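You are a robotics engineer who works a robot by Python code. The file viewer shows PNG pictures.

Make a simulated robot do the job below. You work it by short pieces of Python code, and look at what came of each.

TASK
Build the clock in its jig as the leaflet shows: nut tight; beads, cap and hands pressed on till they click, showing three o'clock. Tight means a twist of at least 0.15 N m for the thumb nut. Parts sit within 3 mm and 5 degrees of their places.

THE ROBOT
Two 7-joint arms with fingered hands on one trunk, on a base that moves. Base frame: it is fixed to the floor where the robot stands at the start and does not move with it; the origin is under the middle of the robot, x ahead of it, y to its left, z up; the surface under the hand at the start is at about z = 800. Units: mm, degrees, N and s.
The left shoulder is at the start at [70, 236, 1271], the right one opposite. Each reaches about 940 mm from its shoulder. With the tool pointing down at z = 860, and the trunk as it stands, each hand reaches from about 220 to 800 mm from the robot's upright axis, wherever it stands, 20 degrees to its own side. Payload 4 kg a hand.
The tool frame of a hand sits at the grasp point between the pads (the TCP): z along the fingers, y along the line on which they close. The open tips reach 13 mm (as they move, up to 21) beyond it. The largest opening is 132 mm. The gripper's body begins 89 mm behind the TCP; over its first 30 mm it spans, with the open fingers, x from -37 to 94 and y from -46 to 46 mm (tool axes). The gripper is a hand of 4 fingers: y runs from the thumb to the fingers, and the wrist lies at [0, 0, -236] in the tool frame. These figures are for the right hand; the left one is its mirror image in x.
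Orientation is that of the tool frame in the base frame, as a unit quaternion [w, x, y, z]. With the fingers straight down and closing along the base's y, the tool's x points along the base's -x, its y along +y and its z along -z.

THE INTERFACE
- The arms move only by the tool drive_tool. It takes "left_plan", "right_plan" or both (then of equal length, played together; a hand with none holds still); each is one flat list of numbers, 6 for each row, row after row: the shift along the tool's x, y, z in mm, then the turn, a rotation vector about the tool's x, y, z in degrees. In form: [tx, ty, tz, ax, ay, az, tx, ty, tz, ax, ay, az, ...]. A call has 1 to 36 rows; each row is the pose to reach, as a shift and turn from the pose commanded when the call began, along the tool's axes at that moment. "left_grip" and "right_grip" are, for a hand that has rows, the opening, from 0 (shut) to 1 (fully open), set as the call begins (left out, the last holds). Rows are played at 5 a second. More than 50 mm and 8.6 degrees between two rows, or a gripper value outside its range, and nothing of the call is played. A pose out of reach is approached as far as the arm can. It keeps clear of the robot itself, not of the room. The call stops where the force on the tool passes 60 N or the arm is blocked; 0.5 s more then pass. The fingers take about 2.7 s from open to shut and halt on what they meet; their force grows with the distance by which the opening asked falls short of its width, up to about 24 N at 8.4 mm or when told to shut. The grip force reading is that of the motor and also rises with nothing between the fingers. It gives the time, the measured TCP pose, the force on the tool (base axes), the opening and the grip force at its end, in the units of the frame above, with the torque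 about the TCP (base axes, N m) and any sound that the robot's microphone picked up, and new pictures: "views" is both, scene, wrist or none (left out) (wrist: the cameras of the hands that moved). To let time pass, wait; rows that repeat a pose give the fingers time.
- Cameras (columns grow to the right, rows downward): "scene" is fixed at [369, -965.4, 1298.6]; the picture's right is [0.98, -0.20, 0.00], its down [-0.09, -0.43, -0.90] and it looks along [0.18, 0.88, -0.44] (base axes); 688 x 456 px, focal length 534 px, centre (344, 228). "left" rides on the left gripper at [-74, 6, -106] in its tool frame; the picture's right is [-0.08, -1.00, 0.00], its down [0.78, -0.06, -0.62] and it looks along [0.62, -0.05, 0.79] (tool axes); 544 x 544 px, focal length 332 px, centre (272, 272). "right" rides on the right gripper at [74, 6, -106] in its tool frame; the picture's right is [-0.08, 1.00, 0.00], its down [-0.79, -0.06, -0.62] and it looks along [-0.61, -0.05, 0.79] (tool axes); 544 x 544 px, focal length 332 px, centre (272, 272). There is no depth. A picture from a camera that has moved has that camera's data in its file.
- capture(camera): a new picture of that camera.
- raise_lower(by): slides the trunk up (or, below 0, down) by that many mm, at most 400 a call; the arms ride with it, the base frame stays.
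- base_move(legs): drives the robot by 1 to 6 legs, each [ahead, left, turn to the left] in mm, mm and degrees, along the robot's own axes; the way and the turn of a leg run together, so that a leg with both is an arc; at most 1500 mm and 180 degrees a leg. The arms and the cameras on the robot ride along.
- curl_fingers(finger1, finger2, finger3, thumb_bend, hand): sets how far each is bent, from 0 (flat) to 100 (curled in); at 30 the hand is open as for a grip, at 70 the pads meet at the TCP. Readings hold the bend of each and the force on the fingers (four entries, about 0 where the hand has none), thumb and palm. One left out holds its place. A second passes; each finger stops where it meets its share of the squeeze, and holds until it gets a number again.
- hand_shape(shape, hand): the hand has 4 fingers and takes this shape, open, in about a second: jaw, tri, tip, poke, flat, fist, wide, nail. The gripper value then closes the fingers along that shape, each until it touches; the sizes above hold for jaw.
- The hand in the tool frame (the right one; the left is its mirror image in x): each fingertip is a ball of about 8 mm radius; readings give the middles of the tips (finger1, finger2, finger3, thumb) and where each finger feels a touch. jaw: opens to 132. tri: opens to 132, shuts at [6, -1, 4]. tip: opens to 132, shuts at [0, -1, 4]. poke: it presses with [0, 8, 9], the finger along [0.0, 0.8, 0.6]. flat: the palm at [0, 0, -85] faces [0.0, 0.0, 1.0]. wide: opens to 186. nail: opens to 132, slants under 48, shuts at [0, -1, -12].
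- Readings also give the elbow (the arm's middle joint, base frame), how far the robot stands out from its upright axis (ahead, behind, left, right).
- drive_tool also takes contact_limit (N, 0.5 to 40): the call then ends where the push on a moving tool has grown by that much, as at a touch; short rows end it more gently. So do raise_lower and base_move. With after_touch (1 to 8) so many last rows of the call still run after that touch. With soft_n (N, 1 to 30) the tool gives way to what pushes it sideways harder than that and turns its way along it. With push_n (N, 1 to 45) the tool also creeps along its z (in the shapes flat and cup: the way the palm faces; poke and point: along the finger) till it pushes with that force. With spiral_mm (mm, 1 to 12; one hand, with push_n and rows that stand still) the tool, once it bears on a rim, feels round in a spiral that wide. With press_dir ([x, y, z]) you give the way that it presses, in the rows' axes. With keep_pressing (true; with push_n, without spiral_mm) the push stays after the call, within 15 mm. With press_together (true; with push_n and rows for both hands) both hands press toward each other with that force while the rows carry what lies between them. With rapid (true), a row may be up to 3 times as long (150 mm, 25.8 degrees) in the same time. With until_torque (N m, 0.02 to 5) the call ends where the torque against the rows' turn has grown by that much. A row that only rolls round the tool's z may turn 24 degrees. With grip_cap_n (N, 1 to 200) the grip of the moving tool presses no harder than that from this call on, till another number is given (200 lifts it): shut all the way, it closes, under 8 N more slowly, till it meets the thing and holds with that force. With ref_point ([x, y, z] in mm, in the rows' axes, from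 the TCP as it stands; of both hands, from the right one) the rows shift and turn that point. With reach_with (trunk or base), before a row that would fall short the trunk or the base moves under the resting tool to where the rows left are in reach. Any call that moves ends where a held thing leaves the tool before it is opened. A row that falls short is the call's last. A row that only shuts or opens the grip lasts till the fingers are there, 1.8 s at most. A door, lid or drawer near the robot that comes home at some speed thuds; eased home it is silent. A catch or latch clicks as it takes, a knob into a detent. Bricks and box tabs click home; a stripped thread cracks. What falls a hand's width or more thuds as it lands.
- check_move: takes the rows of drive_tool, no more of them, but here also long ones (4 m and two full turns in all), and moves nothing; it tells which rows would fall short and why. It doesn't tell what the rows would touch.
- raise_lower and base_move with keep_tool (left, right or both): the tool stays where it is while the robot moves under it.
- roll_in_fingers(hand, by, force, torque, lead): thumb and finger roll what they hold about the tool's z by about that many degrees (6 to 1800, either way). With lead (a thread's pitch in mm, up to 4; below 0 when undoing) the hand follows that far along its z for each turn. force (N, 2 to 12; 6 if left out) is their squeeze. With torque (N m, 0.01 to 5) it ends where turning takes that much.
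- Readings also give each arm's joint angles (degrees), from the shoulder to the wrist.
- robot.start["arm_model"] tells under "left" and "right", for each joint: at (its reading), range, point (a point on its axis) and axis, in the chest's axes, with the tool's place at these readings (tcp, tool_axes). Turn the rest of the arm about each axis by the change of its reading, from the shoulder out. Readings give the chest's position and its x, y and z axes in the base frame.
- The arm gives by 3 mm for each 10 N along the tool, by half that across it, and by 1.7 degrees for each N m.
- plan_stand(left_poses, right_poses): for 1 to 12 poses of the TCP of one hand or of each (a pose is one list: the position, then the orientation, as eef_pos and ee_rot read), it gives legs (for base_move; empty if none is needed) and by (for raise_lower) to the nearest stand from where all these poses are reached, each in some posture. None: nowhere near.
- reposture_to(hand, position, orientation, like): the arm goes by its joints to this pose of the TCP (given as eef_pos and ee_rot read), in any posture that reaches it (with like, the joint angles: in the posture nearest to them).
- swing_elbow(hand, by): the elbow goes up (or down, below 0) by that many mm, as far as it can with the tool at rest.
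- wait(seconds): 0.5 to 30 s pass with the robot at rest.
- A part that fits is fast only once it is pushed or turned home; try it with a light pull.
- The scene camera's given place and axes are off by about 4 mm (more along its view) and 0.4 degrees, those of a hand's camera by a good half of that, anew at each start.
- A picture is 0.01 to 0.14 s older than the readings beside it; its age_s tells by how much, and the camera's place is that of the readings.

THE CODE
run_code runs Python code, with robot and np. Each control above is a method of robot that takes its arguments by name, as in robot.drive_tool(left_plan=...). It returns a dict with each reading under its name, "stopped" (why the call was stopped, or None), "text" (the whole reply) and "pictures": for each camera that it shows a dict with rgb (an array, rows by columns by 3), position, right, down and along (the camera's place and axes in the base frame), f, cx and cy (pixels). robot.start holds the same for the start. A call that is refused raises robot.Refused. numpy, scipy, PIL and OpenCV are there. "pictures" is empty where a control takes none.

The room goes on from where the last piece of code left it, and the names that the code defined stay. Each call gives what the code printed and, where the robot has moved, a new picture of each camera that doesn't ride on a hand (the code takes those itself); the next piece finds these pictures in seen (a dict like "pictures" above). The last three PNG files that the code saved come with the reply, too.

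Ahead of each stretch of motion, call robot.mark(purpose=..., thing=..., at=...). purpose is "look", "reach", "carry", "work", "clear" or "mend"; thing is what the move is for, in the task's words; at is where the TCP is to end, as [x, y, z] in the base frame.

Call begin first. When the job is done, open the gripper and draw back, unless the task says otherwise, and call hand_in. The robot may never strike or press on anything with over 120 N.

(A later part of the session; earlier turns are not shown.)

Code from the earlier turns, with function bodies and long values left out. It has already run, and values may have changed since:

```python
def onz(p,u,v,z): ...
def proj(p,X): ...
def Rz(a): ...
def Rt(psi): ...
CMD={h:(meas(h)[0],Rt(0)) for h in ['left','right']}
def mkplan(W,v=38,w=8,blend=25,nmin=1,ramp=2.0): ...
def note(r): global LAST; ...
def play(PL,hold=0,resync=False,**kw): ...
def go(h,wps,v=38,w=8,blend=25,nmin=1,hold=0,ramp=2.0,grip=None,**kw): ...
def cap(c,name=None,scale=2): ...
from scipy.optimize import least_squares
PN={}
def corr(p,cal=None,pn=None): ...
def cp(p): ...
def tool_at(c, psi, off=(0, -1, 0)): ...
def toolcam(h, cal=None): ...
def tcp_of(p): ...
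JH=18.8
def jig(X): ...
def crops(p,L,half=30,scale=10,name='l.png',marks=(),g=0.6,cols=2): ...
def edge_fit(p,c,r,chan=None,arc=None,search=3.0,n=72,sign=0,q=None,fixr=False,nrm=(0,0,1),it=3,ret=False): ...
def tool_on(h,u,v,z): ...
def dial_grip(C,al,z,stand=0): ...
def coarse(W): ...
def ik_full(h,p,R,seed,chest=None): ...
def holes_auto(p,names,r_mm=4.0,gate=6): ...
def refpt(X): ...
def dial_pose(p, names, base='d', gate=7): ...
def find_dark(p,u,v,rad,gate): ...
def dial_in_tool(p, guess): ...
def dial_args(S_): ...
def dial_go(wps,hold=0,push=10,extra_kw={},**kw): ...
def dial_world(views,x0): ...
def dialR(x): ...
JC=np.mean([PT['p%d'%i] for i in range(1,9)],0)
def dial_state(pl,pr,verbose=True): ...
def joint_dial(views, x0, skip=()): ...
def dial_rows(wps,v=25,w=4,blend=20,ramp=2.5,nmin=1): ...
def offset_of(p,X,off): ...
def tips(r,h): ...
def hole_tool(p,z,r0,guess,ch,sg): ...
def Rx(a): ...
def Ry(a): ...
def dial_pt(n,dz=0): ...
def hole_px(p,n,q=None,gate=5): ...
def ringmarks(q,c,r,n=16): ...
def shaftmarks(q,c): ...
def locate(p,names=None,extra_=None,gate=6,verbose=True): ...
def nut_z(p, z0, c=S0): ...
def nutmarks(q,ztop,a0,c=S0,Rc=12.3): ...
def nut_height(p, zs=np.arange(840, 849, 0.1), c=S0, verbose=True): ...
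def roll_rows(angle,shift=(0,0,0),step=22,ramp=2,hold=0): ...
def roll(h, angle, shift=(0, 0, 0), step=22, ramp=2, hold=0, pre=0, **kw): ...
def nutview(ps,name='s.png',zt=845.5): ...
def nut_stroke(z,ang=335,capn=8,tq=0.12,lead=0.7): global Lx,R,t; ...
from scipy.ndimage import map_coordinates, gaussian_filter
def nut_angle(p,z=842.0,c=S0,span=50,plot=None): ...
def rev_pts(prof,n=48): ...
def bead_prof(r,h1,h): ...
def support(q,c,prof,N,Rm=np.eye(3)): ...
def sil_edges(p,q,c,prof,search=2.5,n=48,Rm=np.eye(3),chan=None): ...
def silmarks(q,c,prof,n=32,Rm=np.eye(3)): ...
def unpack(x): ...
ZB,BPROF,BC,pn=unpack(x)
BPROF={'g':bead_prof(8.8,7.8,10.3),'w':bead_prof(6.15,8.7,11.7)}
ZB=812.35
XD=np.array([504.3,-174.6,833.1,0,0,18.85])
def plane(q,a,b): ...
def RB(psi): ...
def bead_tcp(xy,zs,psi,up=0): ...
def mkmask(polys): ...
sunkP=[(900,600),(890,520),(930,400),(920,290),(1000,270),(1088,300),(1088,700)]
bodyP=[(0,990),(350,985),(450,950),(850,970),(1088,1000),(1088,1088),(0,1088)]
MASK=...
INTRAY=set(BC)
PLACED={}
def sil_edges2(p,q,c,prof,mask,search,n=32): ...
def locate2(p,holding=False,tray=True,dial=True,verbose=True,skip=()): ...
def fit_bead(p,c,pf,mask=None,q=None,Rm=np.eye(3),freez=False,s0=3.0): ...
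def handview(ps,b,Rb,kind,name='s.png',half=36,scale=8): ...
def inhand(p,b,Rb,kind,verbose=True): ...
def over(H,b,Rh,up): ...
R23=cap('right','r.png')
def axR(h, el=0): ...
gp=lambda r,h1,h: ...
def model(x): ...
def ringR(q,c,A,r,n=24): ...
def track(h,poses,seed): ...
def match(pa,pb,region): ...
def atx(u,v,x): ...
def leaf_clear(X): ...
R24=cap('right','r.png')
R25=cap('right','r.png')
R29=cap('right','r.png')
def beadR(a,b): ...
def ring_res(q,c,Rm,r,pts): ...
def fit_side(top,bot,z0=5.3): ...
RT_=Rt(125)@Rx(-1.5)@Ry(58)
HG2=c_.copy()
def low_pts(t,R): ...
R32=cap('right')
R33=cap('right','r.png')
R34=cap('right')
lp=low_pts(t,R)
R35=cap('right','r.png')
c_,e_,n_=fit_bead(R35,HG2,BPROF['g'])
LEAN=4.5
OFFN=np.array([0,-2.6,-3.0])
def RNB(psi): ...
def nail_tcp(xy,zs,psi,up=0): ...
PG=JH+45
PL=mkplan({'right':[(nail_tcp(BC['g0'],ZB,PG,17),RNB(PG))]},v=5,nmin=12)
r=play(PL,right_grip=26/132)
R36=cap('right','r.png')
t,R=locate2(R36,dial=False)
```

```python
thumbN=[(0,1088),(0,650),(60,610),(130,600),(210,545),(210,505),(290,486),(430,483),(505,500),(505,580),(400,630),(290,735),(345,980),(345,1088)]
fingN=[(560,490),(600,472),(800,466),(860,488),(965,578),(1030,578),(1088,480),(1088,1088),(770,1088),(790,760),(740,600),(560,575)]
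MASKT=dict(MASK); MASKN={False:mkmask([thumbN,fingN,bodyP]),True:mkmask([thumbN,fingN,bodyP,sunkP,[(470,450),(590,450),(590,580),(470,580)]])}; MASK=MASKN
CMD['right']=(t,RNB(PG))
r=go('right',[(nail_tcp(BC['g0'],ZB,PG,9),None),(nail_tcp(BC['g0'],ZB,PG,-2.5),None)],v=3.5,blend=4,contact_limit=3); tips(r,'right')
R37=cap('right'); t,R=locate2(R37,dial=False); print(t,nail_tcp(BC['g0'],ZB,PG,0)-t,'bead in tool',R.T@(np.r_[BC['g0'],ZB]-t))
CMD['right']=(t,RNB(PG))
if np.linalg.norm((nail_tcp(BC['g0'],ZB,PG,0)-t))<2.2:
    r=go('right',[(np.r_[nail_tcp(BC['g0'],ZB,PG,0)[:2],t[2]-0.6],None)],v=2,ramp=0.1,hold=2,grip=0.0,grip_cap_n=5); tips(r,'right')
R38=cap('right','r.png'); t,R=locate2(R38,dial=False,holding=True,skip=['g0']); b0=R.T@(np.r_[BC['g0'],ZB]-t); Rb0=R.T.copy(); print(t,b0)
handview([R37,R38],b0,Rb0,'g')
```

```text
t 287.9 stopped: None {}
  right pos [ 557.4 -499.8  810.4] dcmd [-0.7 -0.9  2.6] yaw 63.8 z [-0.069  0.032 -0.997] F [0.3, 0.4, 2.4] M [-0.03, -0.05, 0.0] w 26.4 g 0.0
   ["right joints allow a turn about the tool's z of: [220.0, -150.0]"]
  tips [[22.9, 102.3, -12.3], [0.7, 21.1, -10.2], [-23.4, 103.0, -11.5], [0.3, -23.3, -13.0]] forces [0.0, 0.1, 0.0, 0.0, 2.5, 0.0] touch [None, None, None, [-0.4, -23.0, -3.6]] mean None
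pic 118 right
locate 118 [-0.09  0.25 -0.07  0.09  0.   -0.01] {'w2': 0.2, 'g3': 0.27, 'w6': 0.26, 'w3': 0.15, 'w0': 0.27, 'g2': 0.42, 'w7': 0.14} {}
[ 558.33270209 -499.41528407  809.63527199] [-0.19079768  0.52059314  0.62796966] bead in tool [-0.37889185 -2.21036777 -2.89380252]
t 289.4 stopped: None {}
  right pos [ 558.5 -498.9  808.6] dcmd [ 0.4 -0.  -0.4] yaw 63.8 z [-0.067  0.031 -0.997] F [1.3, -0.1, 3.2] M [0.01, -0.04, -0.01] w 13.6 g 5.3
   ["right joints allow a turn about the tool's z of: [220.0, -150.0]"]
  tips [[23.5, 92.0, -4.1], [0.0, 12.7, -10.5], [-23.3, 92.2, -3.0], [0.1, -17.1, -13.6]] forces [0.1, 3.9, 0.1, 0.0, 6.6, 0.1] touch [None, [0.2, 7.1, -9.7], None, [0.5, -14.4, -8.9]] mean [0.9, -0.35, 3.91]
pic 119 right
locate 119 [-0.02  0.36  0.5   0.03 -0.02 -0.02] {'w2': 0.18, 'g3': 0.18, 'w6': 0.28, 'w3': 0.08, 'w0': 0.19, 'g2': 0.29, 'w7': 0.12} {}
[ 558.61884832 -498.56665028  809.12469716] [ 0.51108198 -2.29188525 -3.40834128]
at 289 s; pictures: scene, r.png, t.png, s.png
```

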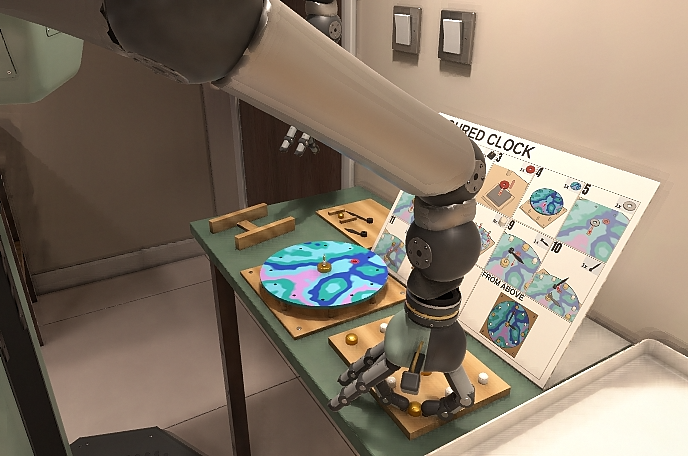

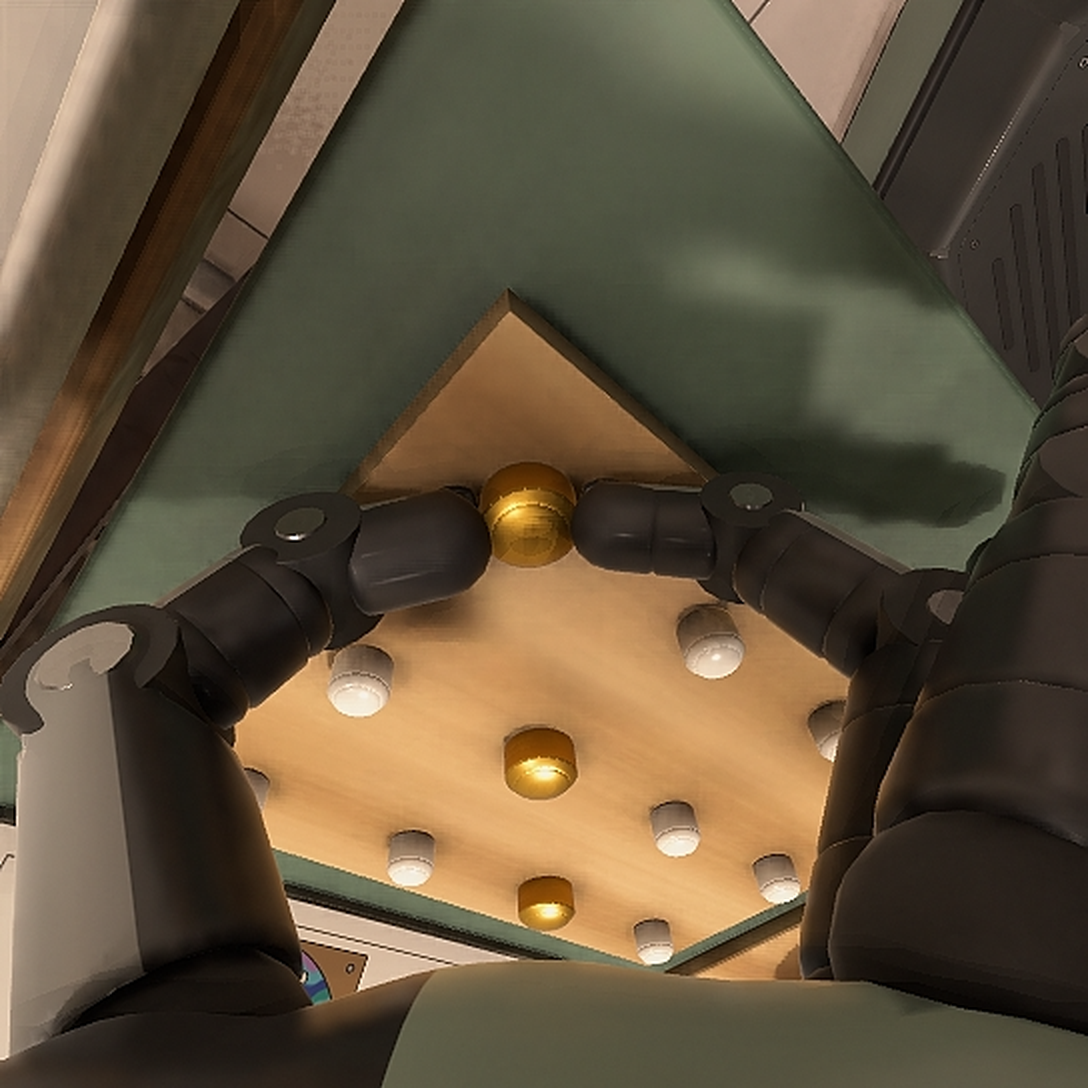

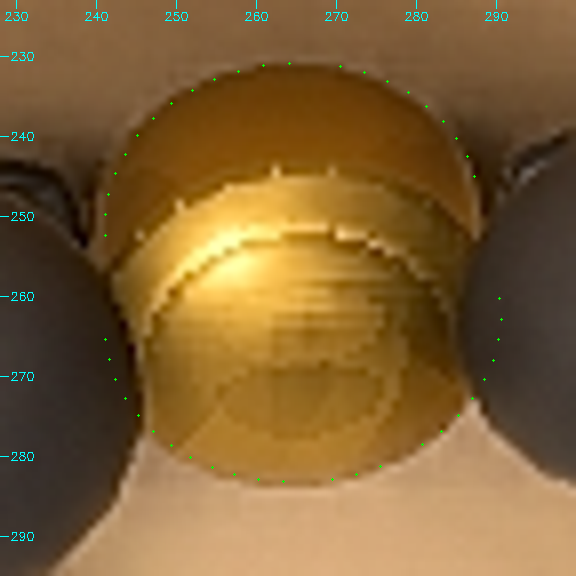

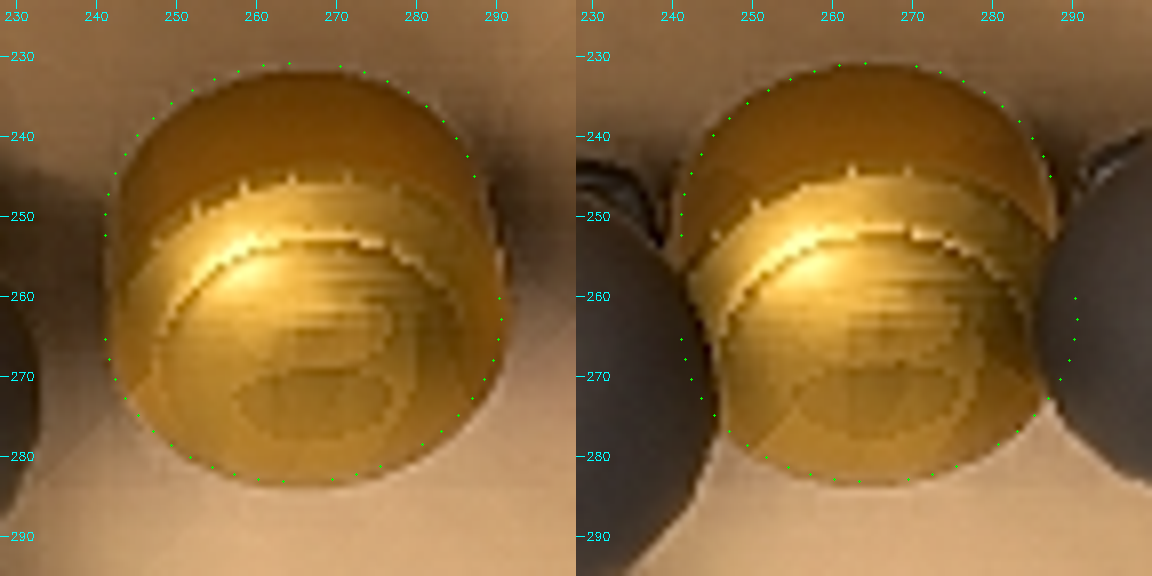

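```python
P12=JH-18; H=dial_pt(12)
robot.mark(purpose='carry',thing='gold bead',at=list(map(float,over(H,b0,RNB(P12),0))))
p0=CMD['right'][0]
r=go('right',[(p0+[0,0,14],None)],v=5,ramp=1); tips(r,'right')
R39=cap('right'); b1=inhand(R39,b0,Rb0,'g'); inhand(R38,b0,Rb0,'g'); handview([R38,R39],b1,Rb0,'g'); print(r['right_bend'])
```

```text
t 290.5 stopped: None {}
  right pos [ 556.3 -499.7  821.7] dcmd [-1.8 -0.8 -1.3] yaw 63.8 z [-0.069  0.032 -0.997] F [0.5, 0.8, -0.4] M [0.01, -0.01, 0.0] w 12.7 g 4.9
   ["right joints allow a turn about the tool's z of: [220.0, -150.0]"]
  tips [[23.2, 81.8, 0.7], [0.0, 12.7, -10.5], [-22.9, 83.4, 1.6], [0.1, -17.1, -13.6]] forces [0.0, 3.7, 0.1, 0.0, 3.7, 0.1] touch [None, [-0.2, 7.3, -10.5], None, [0.3, -9.9, -11.2]] mean None
pic 120 right
inhand 120 [ 0.82 -2.57 -3.43] res 0.37 52 near/far -0.34 -0.41
inhand 119 [ 0.43 -2.62 -3.43] res 0.39 53 near/far -0.28 -0.6
[22.0, 72.0, 22.0, 54.0]
at 291 s; pictures: scene, t.png, s.png
```

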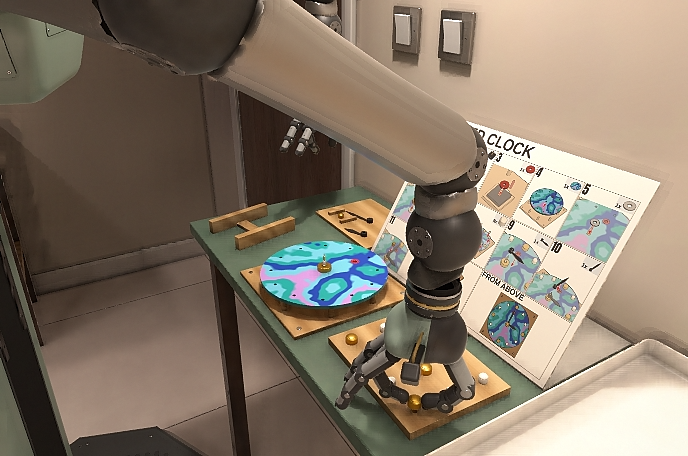

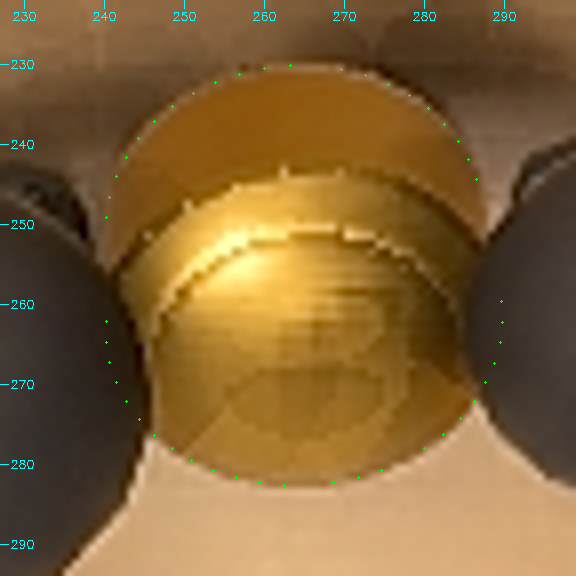

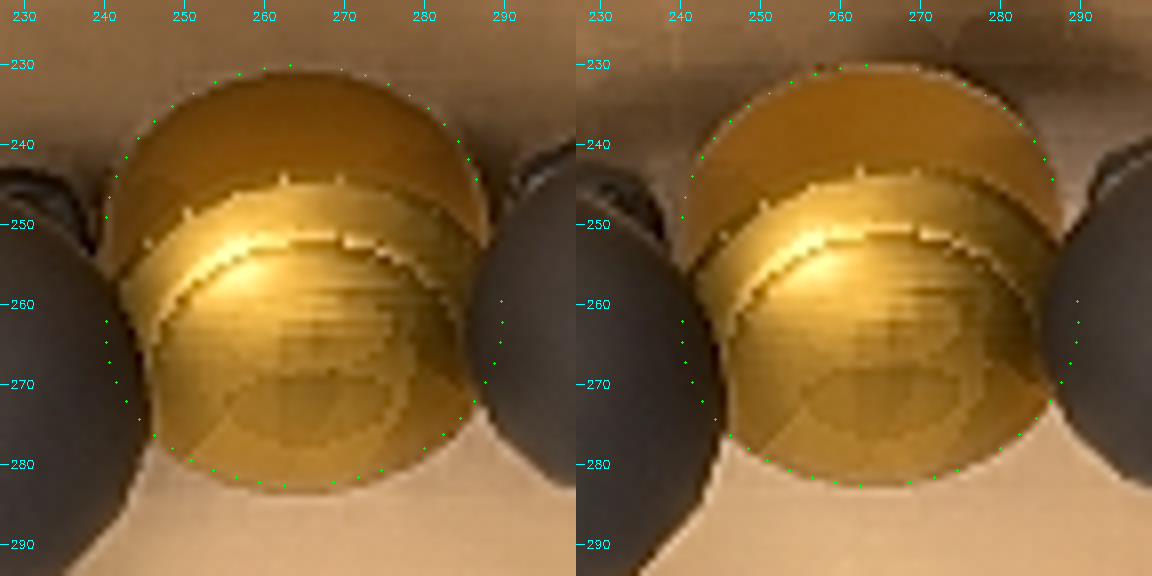

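```python
def inhand(p,b,Rb,kind,verbose=True,free='xy'):
    qt=toolcam('right'); c=np.array(b,float); pf=BPROF[kind]
    Bv=Rb[:,:2] if free=='xy' else np.array([[0,0],[1.,0],[0,1.]])
    for sr_ in (3.5,1.8,1.3):
        N,s=sil_edges(p,qt,c,pf,sr_,96,Rb)
        lim=(0.5,0.75) if kind=='g' else (0.55,0.9)
        ok=(N[:,1]<-lim[0])|(N[:,1]>lim[1]); N,s=N[ok],s[ok]
        so=least_squares(lambda x:support(qt,c+Bv@x[:2],pf,N,Rb)[0]+x[2]-s,np.zeros(3),loss='soft_l1',f_scale=0.3); c=c+Bv@so.x[:2]
    if verbose: print('inhand',p['id'],c.round(2),'res',round(float(np.median(np.abs(so.fun))),2),len(s),'grow',so.x[2].round(2))
    return c
b0=inhand(R38,b0,Rb0,'g'); b1=inhand(R39,b0,Rb0,'g',free='yz'); INTRAY.discard('g0')
Rh=RNB(P12); p0=CMD['right'][0]
r=go('right',[(np.r_[p0[:2],856],None),(over(H,b1,Rh,26),Rh),(over(H,b1,Rh,10),Rh)],v=22,w=6,blend=20,ramp=3); tips(r,'right')
R40=cap('right','r.png'); t,R=locate2(R40,holding=True,tray=False); b2=inhand(R40,b1,Rb0,'g',free='yz'); print('bead - hole',t+R@b2-H)
handview([R39,R40],b2,Rb0,'g')
```

```text
inhand 119 [ 0.36 -2.58 -3.43] res 0.12 55 grow 0.44
inhand 120 [ 0.36 -2.6  -2.81] res 0.05 52 grow 0.53
t 295.8 stopped: None {}
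  right pos [ 589.6 -141.5  839.9] dcmd [-2.1  0.6 -0.6] yaw 0.8 z [-0.003  0.074 -0.997] F [0.2, -0.5, 0.3] M [0.03, 0.0, -0.01] w 12.7 g 5.0
   ["right joints allow a turn about the tool's z of: [130.0, -250.0]"]
  tips [[23.2, 81.8, 0.7], [0.0, 12.7, -10.5], [-22.9, 83.4, 1.6], [0.1, -17.1, -13.6]] forces [0.1, 3.6, 0.0, 0.0, 3.5, 0.1] touch [None, [-1.0, 7.0, -9.6], None, [-0.1, -11.0, -11.3]] mean None
pic 121 right
locate 121 [-0.08 -0.12 -0.01  0.   -0.   -0.  ] {} {11: 0.0}
inhand 121 [ 0.36 -2.57 -2.77] res 0.1 55 grow 0.6
bead - hole [-1.36530292  0.43052385  8.87531692]
at 296 s; pictures: scene, r.png, t.png, s.png
```

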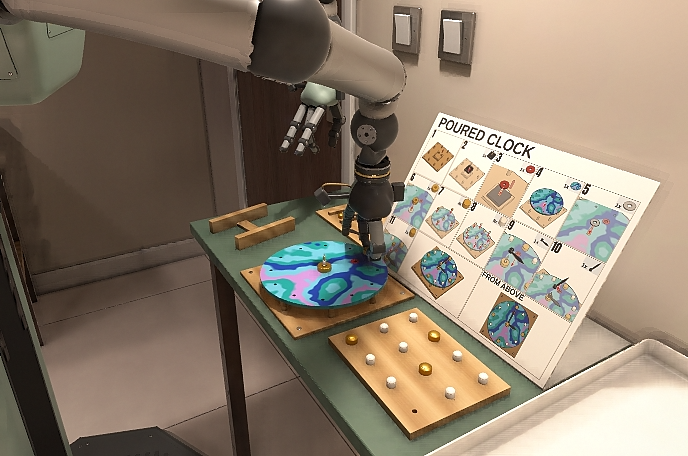

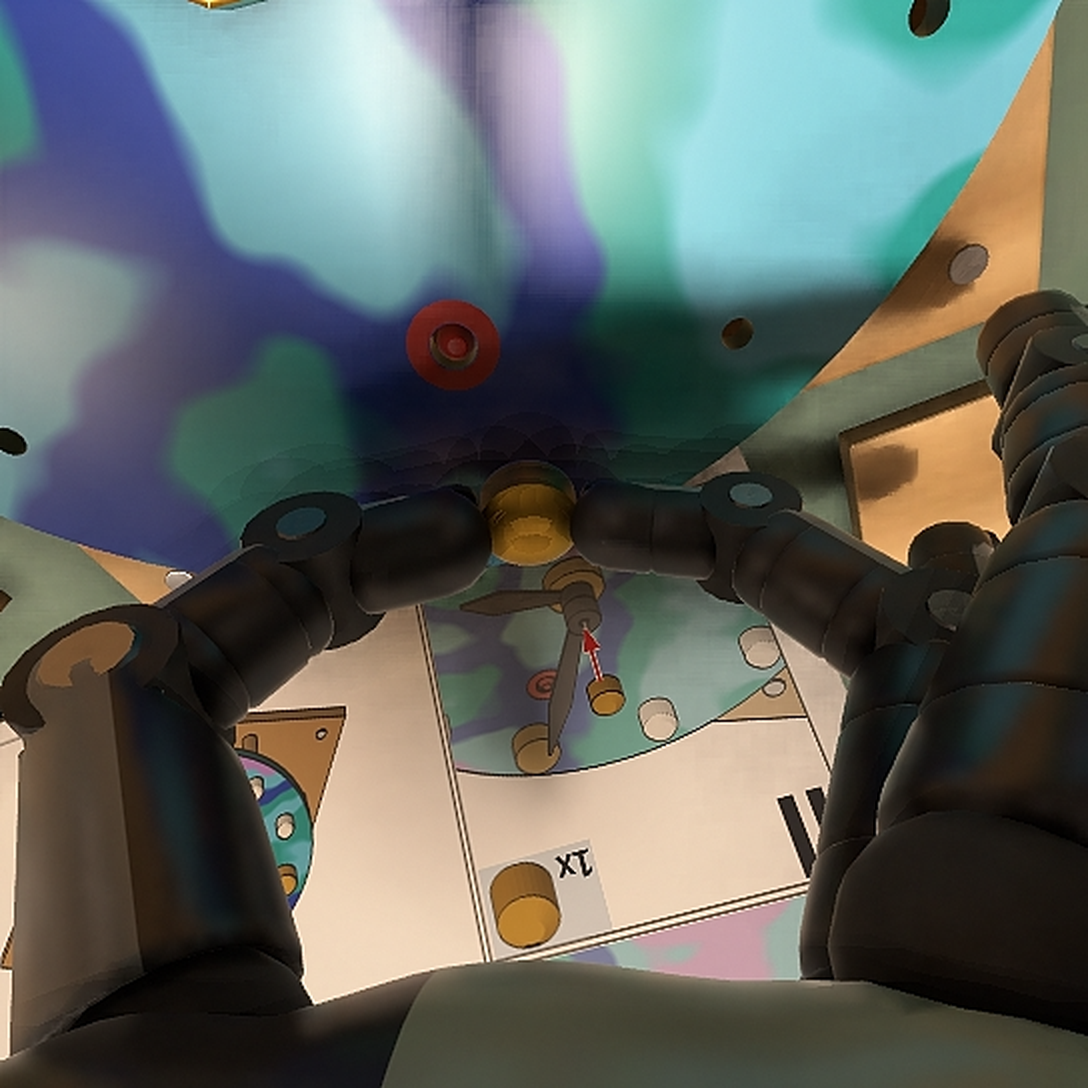

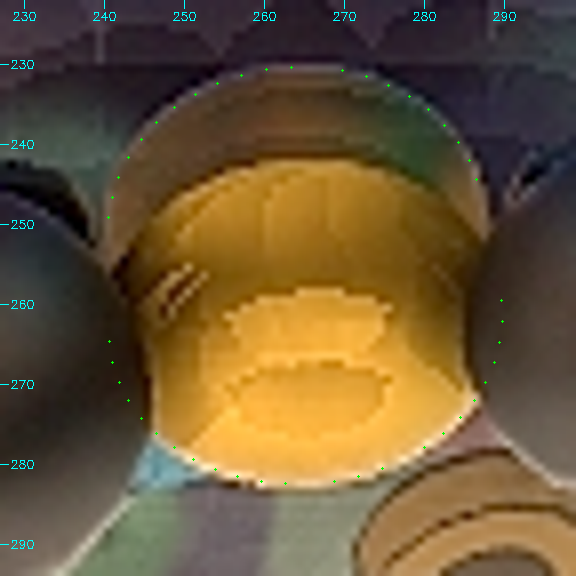

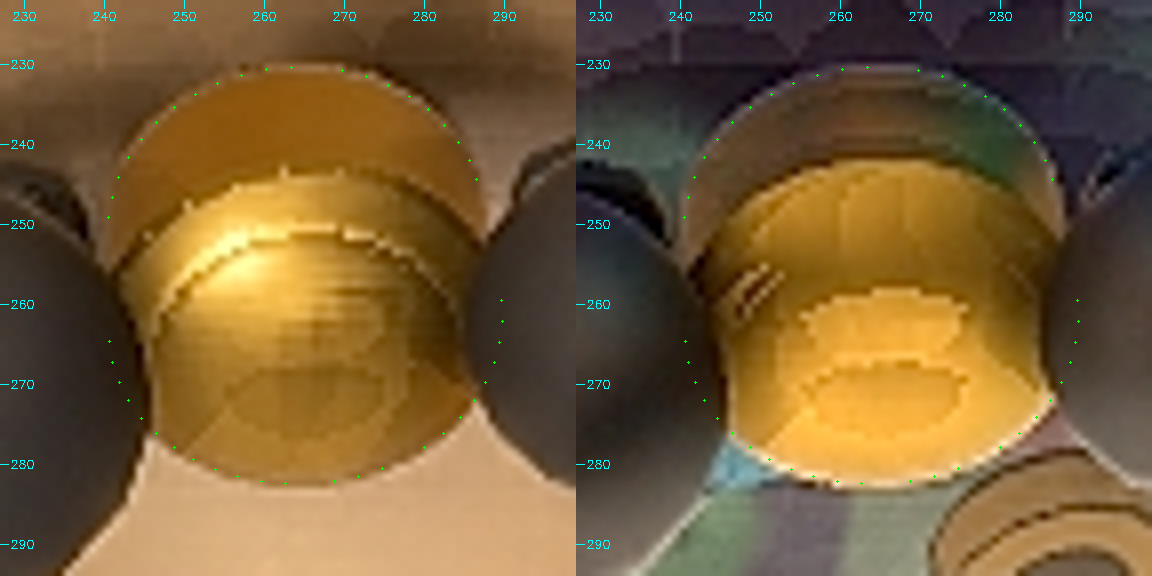

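```python
BPROF['g']=bead_prof(8.85,8.15,10.6)
def curve_edges(p,q,P3,Nn,mask,search):
    a=proj(q,P3); b=proj(q,P3+Nn*0.5); dep=(P3-q['position'])@q['along']
    T=proj(q,P3+np.cross([0,0,1.],Nn)*0.5)-a; N=np.c_[T[:,1],-T[:,0]]; N/=np.linalg.norm(N,axis=1)[:,None]; N*=np.sign(((b-a)*N).sum(1))[:,None]
    I=np.clip(a,0,543).astype(int); ok=(dep>50)&(dep<260)&(a>6).all(1)&(a<538).all(1)&(mask[I[:,1],I[:,0]]==0)
    if ok.sum()<4: return None
    a,N,P3=a[ok],N[ok],P3[ok]
    if 'sm' not in p: p['sm']=[gaussian_filter(p['rgb'][...,k].astype(float),0.5) for k in range(3)]
    s=np.arange(-search,search+.01,0.1); UV=a[:,None]+N[:,None]*s[None,:,None]
    pr=np.stack([map_coordinates(I_,[UV[...,1]-.5,UV[...,0]-.5],order=3,mode='nearest') for I_ in p['sm']],-1)
    g=np.linalg.norm(np.gradient(pr,axis=1),axis=-1); j=g.argmax(1); w=g.max(1); ok=(j>0)&(j<len(s)-1)&(w>1.0)
    if ok.sum()<4: return None
    return P3[ok],N[ok],((a*N).sum(1)+s[j])[ok]
RIMR=110.0; REDR=7.5
def locate2(p,holding=False,tray=True,dial=True,verbose=True,skip=()):
    PN[p['id']]=np.zeros(6); mask=MASK[holding] if p['cam']=='right' else MASK[holding][:,::-1]
    B=[(n,np.r_[BC[n],ZB],BPROF[n[0]]) for n in INTRAY if tray and n not in skip]+[(n,dial_pt(n),BPROF[k]) for n,k in PLACED.items() if dial and n not in skip]
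    xx=np.zeros(8)
    for rnd,(sr_,gate) in enumerate([(4.0,6),(2.0,2),(1.3,2)]):
        q=cp(p); E=[];Hh=[];C=[]
        for n,c,pf in B:
            dep=(c-q['position'])@q['along']; u,v=proj(q,c+[0,0,5])
            if not(60<dep<290 and 5<u<539 and 5<v<480): continue
            N,s=sil_edges2(p,q,c,pf,mask,sr_*min(1,160/dep)+0.3)
            if len(s)>=14: E.append((n,c,pf,N,s))
        for n in (range(1,13) if dial else []):
            if n in PLACED or n in skip: continue
            P_=dial_pt(n); u,v=proj(q,P_); dep=(P_-q['position'])@q['along']
            if not(9<u<535 and 12<v<470 and 40<dep<290) or mask[max(0,int(v)-5):int(v)+6,max(0,int(u)-5):int(u)+6].any(): continue
            try: uv,rr_=hole_px(p,n,q,gate)
            except Exception: continue
            if rr_ is None: continue
            g=p['rgb'].max(2).astype(float); ring=np.clip(np.array(ringmarks(q,onz(q,*uv,P_[2]),4.0)),0,543).astype(int)
            if g[int(uv[1]),int(uv[0])]>0.85*np.percentile(g[ring[:,1],ring[:,0]],20): continue
            Hh.append((n,P_,uv))
        if dial:
            th=np.radians(np.arange(0,360,1.5)); Nn=np.c_[np.cos(th),np.sin(th),0*th]; P3=XD[:3]+Nn*RIMR
            k=((q['position']-P3)*Nn).sum(1)<-15; e=curve_edges(p,q,P3[k],Nn[k],mask,sr_+0.5)
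            if e: C.append(('rim',0,1.3,XD[:3],*e))
            th=np.radians(np.arange(0,360,12.)); Nn=np.c_[np.cos(th),np.sin(th),0*th]; e=curve_edges(p,q,dial_pt('r')+Nn*REDR,Nn,mask,sr_+0.5)
            if e and len(e[2])>15: C.append(('red',1,0.7,dial_pt('r'),*e))
        if not E and not Hh and not C: print('locate: nothing'); p['nland']=0; return tcp_of(p)
        def f(x,parts=False):
            qq=corr(p,None,x[:6]); a=[(support(qq,c,pf,N)[0]-s)/1.0 for n,c,pf,N,s in E]; b=[(proj(qq,P_)-uv)/0.2 for n,P_,uv in Hh]
            c_=[((proj(qq,P3+(P3-c0)/np.linalg.norm(P3[0]-c0)*x[6+k])*N).sum(1)-s)/sg for nm,k,sg,c0,P3,N,s in C]
            return (a,b,c_) if parts else np.concatenate(a+b+c_+[x/np.array([.8,.8,.7,.08,.08,.12,0.15,0.4])])
        so=least_squares(f,xx,loss='soft_l1',f_scale=0.7); xx=so.x; PN[p['id']]=so.x[:6]
    a,b,c_=f(so.x,True)
    if verbose: print('locate',p['id'],so.x.round(2),{str(e[0]):round(float(np.median(np.abs(r_))),2) for e,r_ in zip(E,a)},{h[0]:round(float(np.linalg.norm(r_)*0.2),1) for h,r_ in zip(Hh,b)},{c[0]:(len(r_),round(float(np.median(np.abs(r_))*c[2]),2)) for c,r_ in zip(C,c_)})
    p['nland']=len(E)+len(Hh)+len(C)
    return tcp_of(p)
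print(edge_fit(R40,dial_pt('r'),7.5,lambda im:im[...,0]-im[...,2],search=4,q=cp(R40)),dial_pt('r'))
MASK=MASKT
for p in (R23,R24,R25,R29): print(locate2(p,tray=False,holding=True)[0])
MASK=MASKN
t,R=locate2(R40,holding=True,tray=False); b2=inhand(R40,b2,Rb0,'g',free='yz'); print('bead - hole',t+R@b2-H)
```

```text
(array([ 562.90705536, -154.78458047,  833.1       ]), np.float64(7.977824583118627), 0.017642290292709806) [ 562.97479553 -154.56831586  833.1       ]
locate 102 [-0.05  0.64  0.04  0.    0.01 -0.06  0.02  0.  ] {} {3: 0.2, 4: 0.1} {'rim': (30, 0.2)}
[ 576.33386641 -282.53087458  883.69541776]
locate 105 [-0.23  0.09  0.02  0.03  0.01 -0.26 -0.05  0.46] {} {1: 0.1, 2: 0.0, 10: 0.1, 11: 0.0, 12: 0.1} {'rim': (35, 0.15), 'red': (30, 0.12)}
[ 618.14611011 -270.49472663  840.11127769]
locate 106 [ 0.54 -0.05  0.26  0.04  0.03 -0.19 -0.05  0.51] {} {1: 0.1, 2: 0.1, 12: 0.1} {'rim': (18, 0.19), 'red': (30, 0.16)}
[ 617.65576434 -271.53233852  814.22091385]
locate 110 [ 0.21 -0.34  1.29  0.07  0.06 -0.25 -0.02  0.47] {} {1: 0.0, 2: 0.1, 10: 0.1, 11: 0.0, 12: 0.0} {'rim': (38, 0.15), 'red': (30, 0.15)}
[ 608.63802966 -274.58543505  838.35393612]
locate 121 [ 0.14 -0.26  0.46 -0.01 -0.01 -0.07 -0.05  0.45] {} {11: 0.1} {'rim': (37, 0.12), 'red': (30, 0.1)}
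inhand 121 [ 0.36 -2.57 -2.77] res 0.09 55 grow 0.21
bead - hole [-1.14984488  0.6393014   8.4555747 ]
at 296 s; pictures: none, as the robot has not moved
```

```python
REDR=8.0
e=t+R@b2-H; CMD['right']=(t,Rh); tc=t-np.r_[e[:2],0]
r=go('right',[(tc+[0,0,-1.2],None),(tc+[0,0,-9.0],None)],v=1.3,blend=0.8,ramp=1,contact_limit=2.5,hold=1); tips(r,'right')
R41=cap('right','r.png'); t,R=locate2(R41,holding=True,tray=False); b3=inhand(R41,b2,Rb0,'g',free='yz'); print('bead - hole',t+R@b3-H)
handview([R40,R41],b2,Rb0,'g')
```

```text
t 298.5 stopped: stopped in row 10 (right hand): the force on the tool changed by as much as was asked; the commanded pose now lies on the row's line, as far along as the tool got {'heard': 'snap'}
  right pos [ 590.8 -142.2  831.5] dcmd [0. 0. 0.] yaw 0.9 z [-0.003  0.074 -0.997] F [-0.9, -0.1, 0.2] M [-0.01, -0.02, -0.04] w 12.7 g 5.1
   ["right joints allow a turn about the tool's z of: [130.0, -250.0]", 'heard: snap', "stopped in row 10 (right hand): the force on the tool changed by as much as was asked; the commanded pose now lies on the row's line, as far along as the tool got"]
  tips [[23.2, 81.8, 0.7], [0.0, 12.7, -10.5], [-22.9, 83.4, 1.6], [0.1, -17.1, -13.6]] forces [0.0, 3.9, 0.1, 0.0, 3.5, 0.0] touch [None, [0.0, 6.3, -9.5], None, [-0.1, -11.1, -10.9]] mean None
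pic 122 right
locate 122 [ 0.76 -0.12 -0.62 -0.01 -0.   -0.16 -0.08 -0.04] {} {11: 0.0} {'rim': (28, 0.17), 'red': (30, 0.13)}
inhand 122 [ 0.36 -2.48 -2.52] res 0.11 48 grow 0.3
bead - hole [ 0.09781221 -0.050681   -0.16988579]
at 298 s; pictures: scene, r.png, t.png, s.png
```

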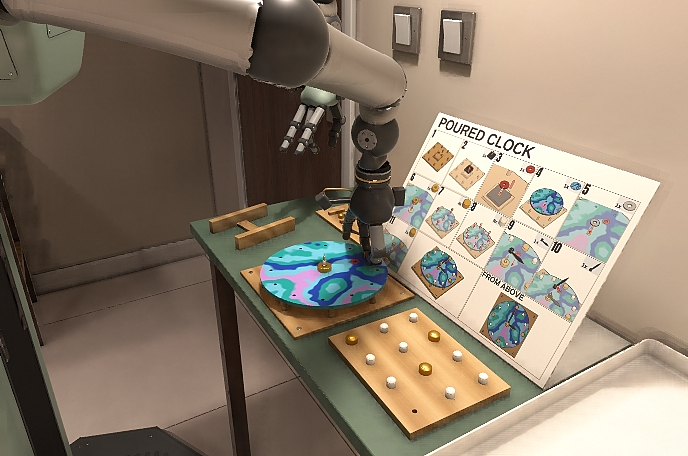

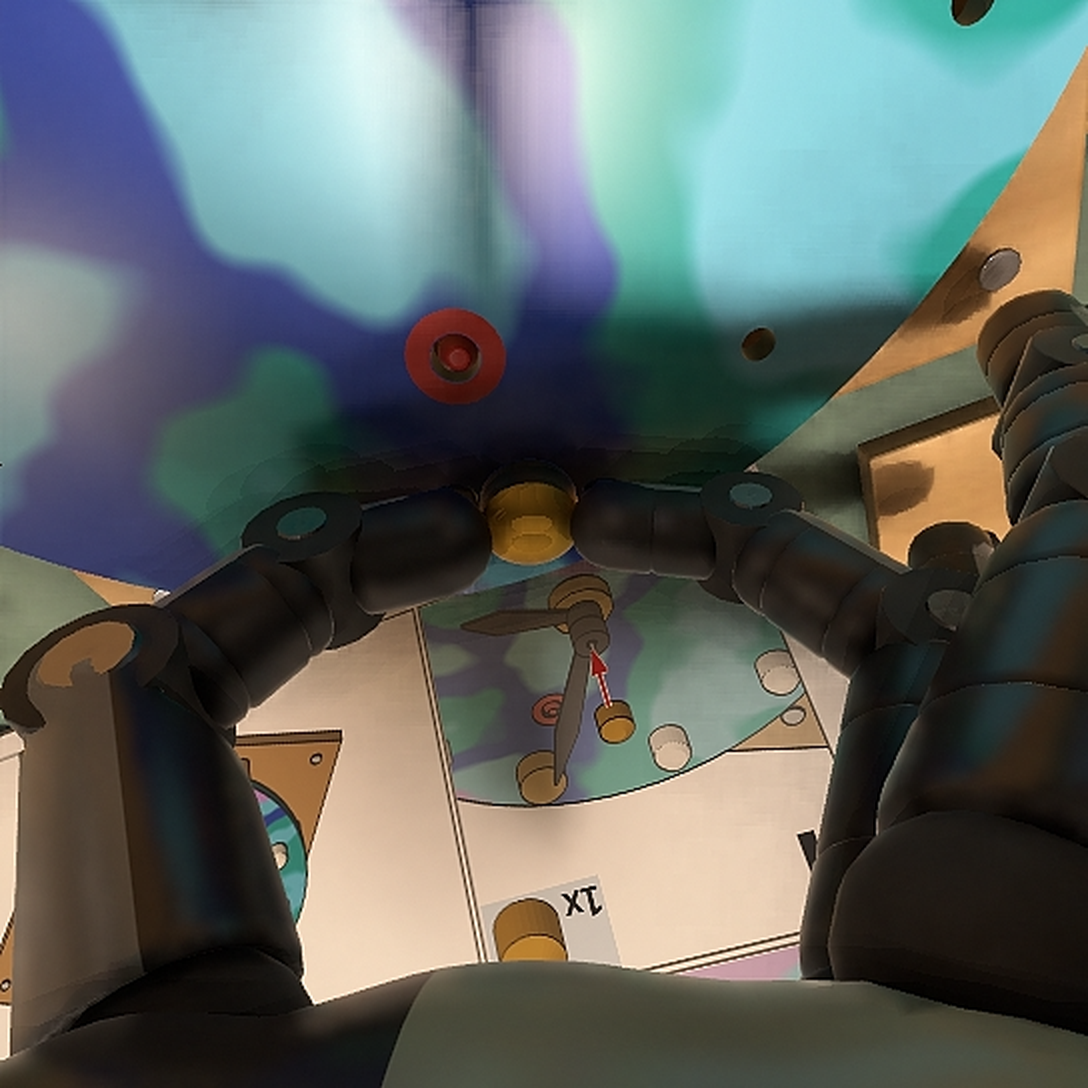

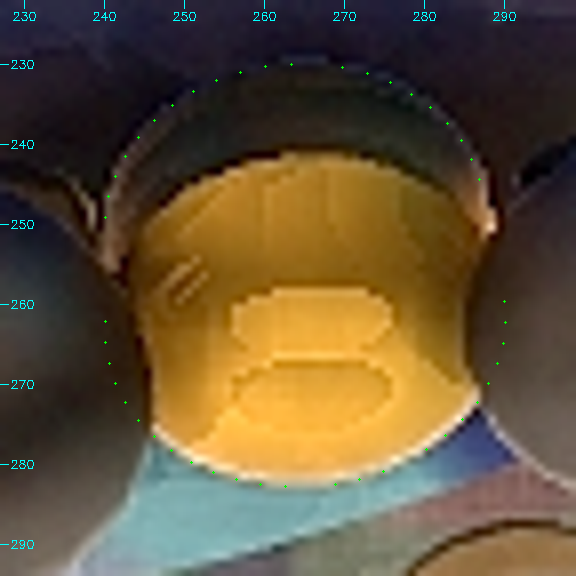

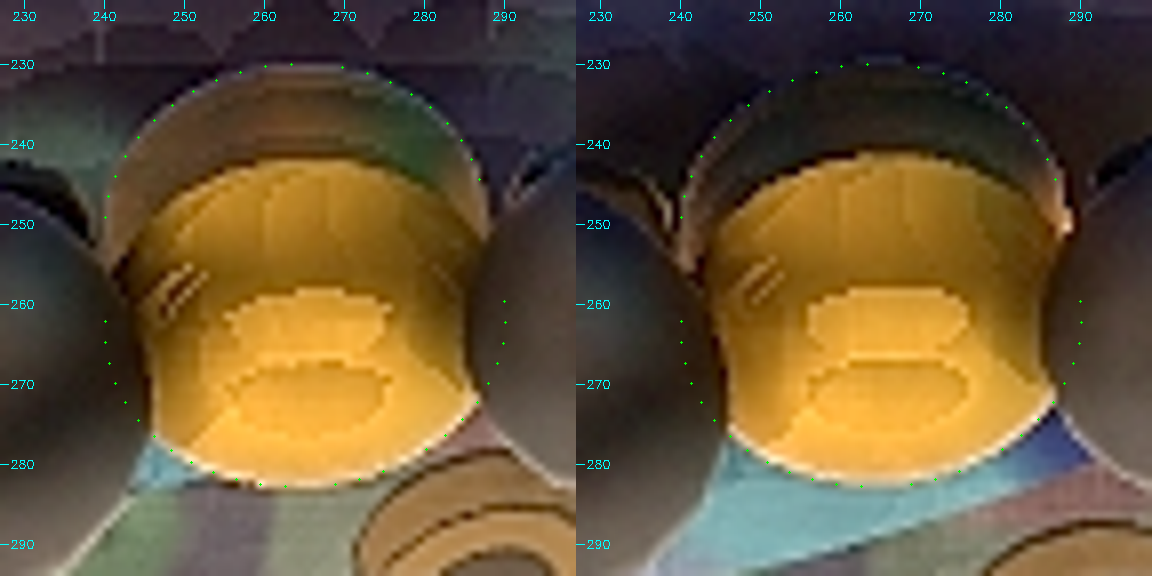

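```python
robot.mark(purpose='work',thing='gold bead',at=list(map(float,t+[0,0,1.6])))
CMD['right']=(t,Rh)
r=go('right',[(t+[0,0,1.8],None)],v=1.0,ramp=0.1,hold=3); tips(r,'right')
R42=cap('right'); t,R=locate2(R42,holding=True,tray=False); b4=inhand(R42,b3,Rb0,'g',free='yz'); print('bead - hole',t+R@b4-H)
```

```text
t 299.5 stopped: None {}
  right pos [ 592.7 -142.6  833.8] dcmd [ 0.9 -0.3  1.4] yaw 0.8 z [-0.003  0.076 -0.997] F [-1.2, 0.7, 0.4] M [0.01, -0.03, -0.02] w 12.0 g 4.6
   ["right joints allow a turn about the tool's z of: [130.0, -250.0]"]
  tips [[23.2, 81.8, 0.7], [0.1, 11.9, -11.0], [-22.9, 83.4, 1.6], [0.1, -17.1, -13.6]] forces [0.0, 3.8, 0.0, 0.1, 3.2, 0.1] touch [None, [0.5, 6.9, -6.9], None, [0.1, -10.0, -7.8]] mean [-0.86, 0.97, 0.2]
pic 123 right
locate 123 [-0.01 -1.23 -0.37 -0.   -0.01 -0.14 -0.05 -0.04] {} {11: 0.0} {'rim': (32, 0.19), 'red': (30, 0.11)}
inhand 123 [ 0.36 -2.41 -0.24] res 0.2 35 grow 0.11
bead - hole [ 0.55556831  0.29949531 -0.27705962]
at 300 s; pictures: scene
```

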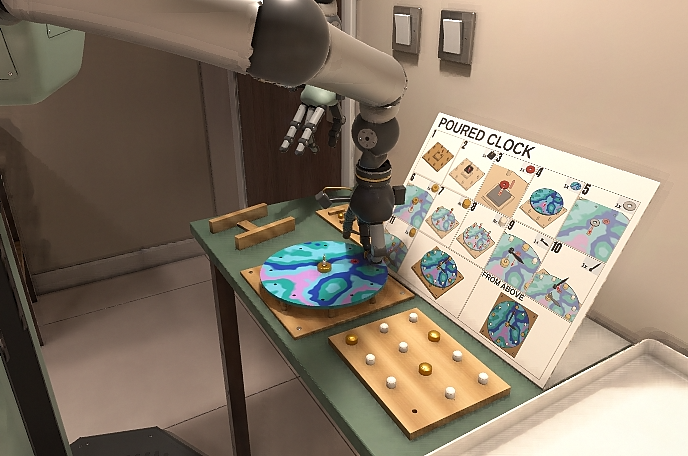

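```python
PLACED[12]='g'
for nm,(u,v),x_ in [('IP',(272,523),11),('MCP',(65,660),11),('DIP',(800,497),10),('PIP',(995,615),10)]: print(nm,atx(u,v,x_).round(1))
for uv in [(213,540),(225,510),(280,493),(330,497),(853,505),(835,480),(795,472),(750,490)]: print(uv,atx(*uv,10).round(1))
def chain(pts,n=4):
    out=[]
    for (a,ra),(b,rb) in zip(pts[:-1],pts[1:]):
        for s in np.linspace(0,1,n,endpoint=False): out.append(np.r_[np.array(a)*(1-s)+np.array(b)*s,ra*(1-s)+rb*s])
    out.append(np.r_[pts[-1][0],pts[-1][1]]); return out
def hand_spheres(w):
    d=(w-26)/2; S=[]
    for x_ in (-3,3):
        S+=chain([((x_*0.3,21.1+d,-10.5),7.5),((x_,41.5+d,-20.5),8),((x_,56+d*.8,-49),10),((x_,42,-90),12)])
        S+=chain([((x_*0.3,-23.3-d,-13.2),9),((x_,-42-d,-19.8),9),((x_,-58-d*.8,-47),11),((x_,-35,-92),13)])
    for x_ in (-28,0,30,60,82):
        for y_ in (-34,0,34): S.append(np.array([x_,y_,-101,12.]))
    S.append(np.array([80,6,-112,22.]))
    return np.array(S)
def spare_spheres(bmax):
    tipsP={0:(103,-12),12:(92,-4),18:(86.5,0.5),27:(77,4.5)}; dip={0:(88,-34),12:(84,-29),18:(81,-26),27:(76,-22)}; S=[]
    for b in tipsP:
        if b>bmax: continue
        for x_ in (-23,23): S+=chain([((x_,*tipsP[b]),8),((x_,*dip[b]),9),((x_,66,-56),11)],3)
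    return np.array(S)
def clear(Sj,beads,skipdial=False):
    P,r_=Sj[:,:3],Sj[:,3]; out={}
    def cyl(c,R_,z0,z1):
        dr=np.linalg.norm(P[:,:2]-c,axis=1)-R_; dz=np.maximum(P[:,2]-z1,z0-P[:,2])
        return (np.where((dr>0)&(dz>0),np.hypot(dr,dz),np.maximum(dr,dz))-r_).min()
    for n,(c,k,z) in beads.items(): out[n]=min(cyl(c,8.85,z,z+8.3),cyl(c,6,z,z+10.8)) if k=='g' else min(cyl(c,6.2,z,z+9.5),cyl(c,4,z,z+11.8))
    if not skipdial: out['dial']=cyl(np.zeros(2),110,828,833.2)
    out['nut']=min(cyl(np.zeros(2),12.5,833,842.2),cyl(np.zeros(2),2.6,833,865))
    k=P[:,1]<41+r_
    if k.any(): out['leaf']=((135.4+0.579*(P[k,2]-830)-P[k,0])*0.865-r_[k]).min()
    k=(P[:,1]<-380+r_)&(P[:,0]>-230)
    if k.any(): out['wtray']=(P[k,2]-823-r_[k]).min()
    return out
def tojig(S,t,R):
    W=t+S[:,:3]@R.T; Rj=Rz(JH); return np.c_[(W-np.r_[JC[:2],0])@Rj,S[:,3]]
def beadset(intray,placed,skip):
    d={n:(jig(np.r_[BC[n],0])[:2],n[0],ZB) for n in intray if n!=skip}
    d.update({n:(jig(dial_pt(n))[:2],k,833.1) for n,k in placed.items() if n!=skip}); return d
def soft(Sj):
    # how deep the spare fingertips would go into tray or jig plate
    P,r_=Sj[:,:3],Sj[:,3]; on=(P[:,0]>-80)&(P[:,0]<93)&(P[:,1]>-357)&(P[:,1]<-142); on2=(np.abs(P[:,0])<118)&(np.abs(P[:,1])<117)
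    return max([0]+list((ZB-P[:,2]+r_)[on])+list((806-P[:,2]+r_)[on2]))
def pick_cl(n,dpsi,intray,placed):
    psi=JH+dpsi; t=nail_tcp(BC[n],ZB,psi,-0.7); R=RNB(psi); B=beadset(intray,placed,n)
    a=clear(tojig(hand_spheres(26 if n[0]=='g' else 21),t,R),B); sp=tojig(spare_spheres(27),t,R); b=clear(sp,B)
    return min(min(a.values()),min(b.values())),soft(sp),min({**a,**{'s'+str(k):v for k,v in b.items()}}.items(),key=lambda kv:kv[1])[0]
def place_cl(n,dpsi,intray,placed,bmax=27):
    psi=JH+dpsi; t=nail_tcp(dial_pt(n),833.1,psi,-0.7); R=RNB(psi); B=beadset(intray,placed,n)
    a=clear(tojig(hand_spheres(26 if n%3==0 else 21),t,R),B,True); b=clear(tojig(spare_spheres(bmax),t,R),B,bmax<20)
    return min(min(a.values()),min(b.values())),min({**a,**{'s'+str(k):v for k,v in b.items()}}.items(),key=lambda kv:kv[1])[0]
DP=np.arange(-100,186,5)
def ranges(ok):
    out=[];s=None
    for d,o in zip(list(DP)+[999],list(ok)+[False]):
        if o and s is None: s=d
        if not o and s is not None: out.append((int(s),int(p_))); s=None
        p_=d
    return out
for n in sorted(INTRAY):
    c=[pick_cl(n,d,INTRAY,PLACED) for d in DP]; print(n,'ok',ranges([x[0]>2.5 for x in c]),'free spare',ranges([x[0]>2.5 and x[1]<1 for x in c]))
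full={n:('g' if n%3==0 else 'w') for n in range(1,13)}
for n in range(1,12):
    pl=PLACED if n%3==0 else full
    print(n,ranges([place_cl(n,d,INTRAY,pl)[0]>2.5 for d in DP]),'curl',ranges([place_cl(n,d,INTRAY,pl,12)[0]>2.5 for d in DP]))
```

```text
IP [ 11.  -42.  -20.2]
MCP [ 11.  -59.8 -47.8]
DIP [ 10.   40.6 -20.3]
PIP [ 10.   55.7 -47.3]
(213, 540) [ 10.  -51.1 -22.4]
(225, 510) [ 10.  -52.4 -14.1]
(280, 493) [ 10.  -44.4  -9.9]
(330, 497) [ 10.  -35.  -12.1]
(853, 505) [ 10.   47.6 -23.2]
(835, 480) [ 10.   47.3 -16.2]
(795, 472) [ 10.   41.9 -13.2]
(750, 490) [ 10.   33.7 -17.6]
g1 ok [(-95, -90), (-70, -70), (40, 70), (105, 155), (175, 180)] free spare [(70, 70), (105, 140)]
g2 ok [(-50, -50), (45, 45), (105, 140)] free spare []
g3 ok [(45, 50), (85, 90), (130, 130)] free spare []
w0 ok [(-95, -90), (-50, -50), (0, 0), (25, 70), (105, 140)] free spare [(40, 70), (105, 140)]
w1 ok [(-95, -90), (-50, -45), (-20, -20), (20, 75), (100, 155)] free spare [(20, 30), (40, 75), (100, 140)]
w2 ok [(-100, -80), (-50, -50), (-5, 0), (45, 45), (75, 80), (100, 100)] free spare []
w3 ok [(-80, -80), (-50, -45), (45, 45), (130, 135)] free spare []
w4 ok [(-75, -55), (60, 80), (100, 100), (130, 130), (180, 180)] free spare []
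w5 ok [(45, 45), (75, 100)] free spare []
w6 ok [(45, 45), (85, 90), (130, 135)] free spare []
w7 ok [(85, 90), (130, 130), (175, 180)] free spare []
1 [] curl [(0, 0), (25, 30), (90, 90), (120, 120)]
2 [(160, 185)] curl [(-30, -30), (0, 0), (60, 65), (90, 90), (160, 185)]
3 [(105, 125), (140, 155), (180, 185)] curl [(-100, -30), (30, 185)]
4 [(105, 155), (170, 185)] curl [(-90, -90), (-65, -60), (0, 0), (30, 30), (105, 185)]
5 [(70, 165)] curl [(-90, -90), (-30, -25), (0, 0), (70, 165)]
6 [(15, 165)] curl [(-90, -90), (-60, 185)]
7 [(15, 110)] curl [(-90, -90), (-60, -60), (15, 110), (180, 180)]
8 [(-20, 75)] curl [(-90, -90), (-20, 75), (150, 150), (180, 180)]
9 [(-75, 75)] curl [(-100, 150)]
10 [(-75, 20)] curl [(-75, 20), (90, 90), (115, 120), (180, 180)]
11 [(-65, -15)] curl [(-65, -15), (60, 60), (90, 90), (150, 155), (180, 180)]
at 300 s; pictures: none, as the robot has not moved
```

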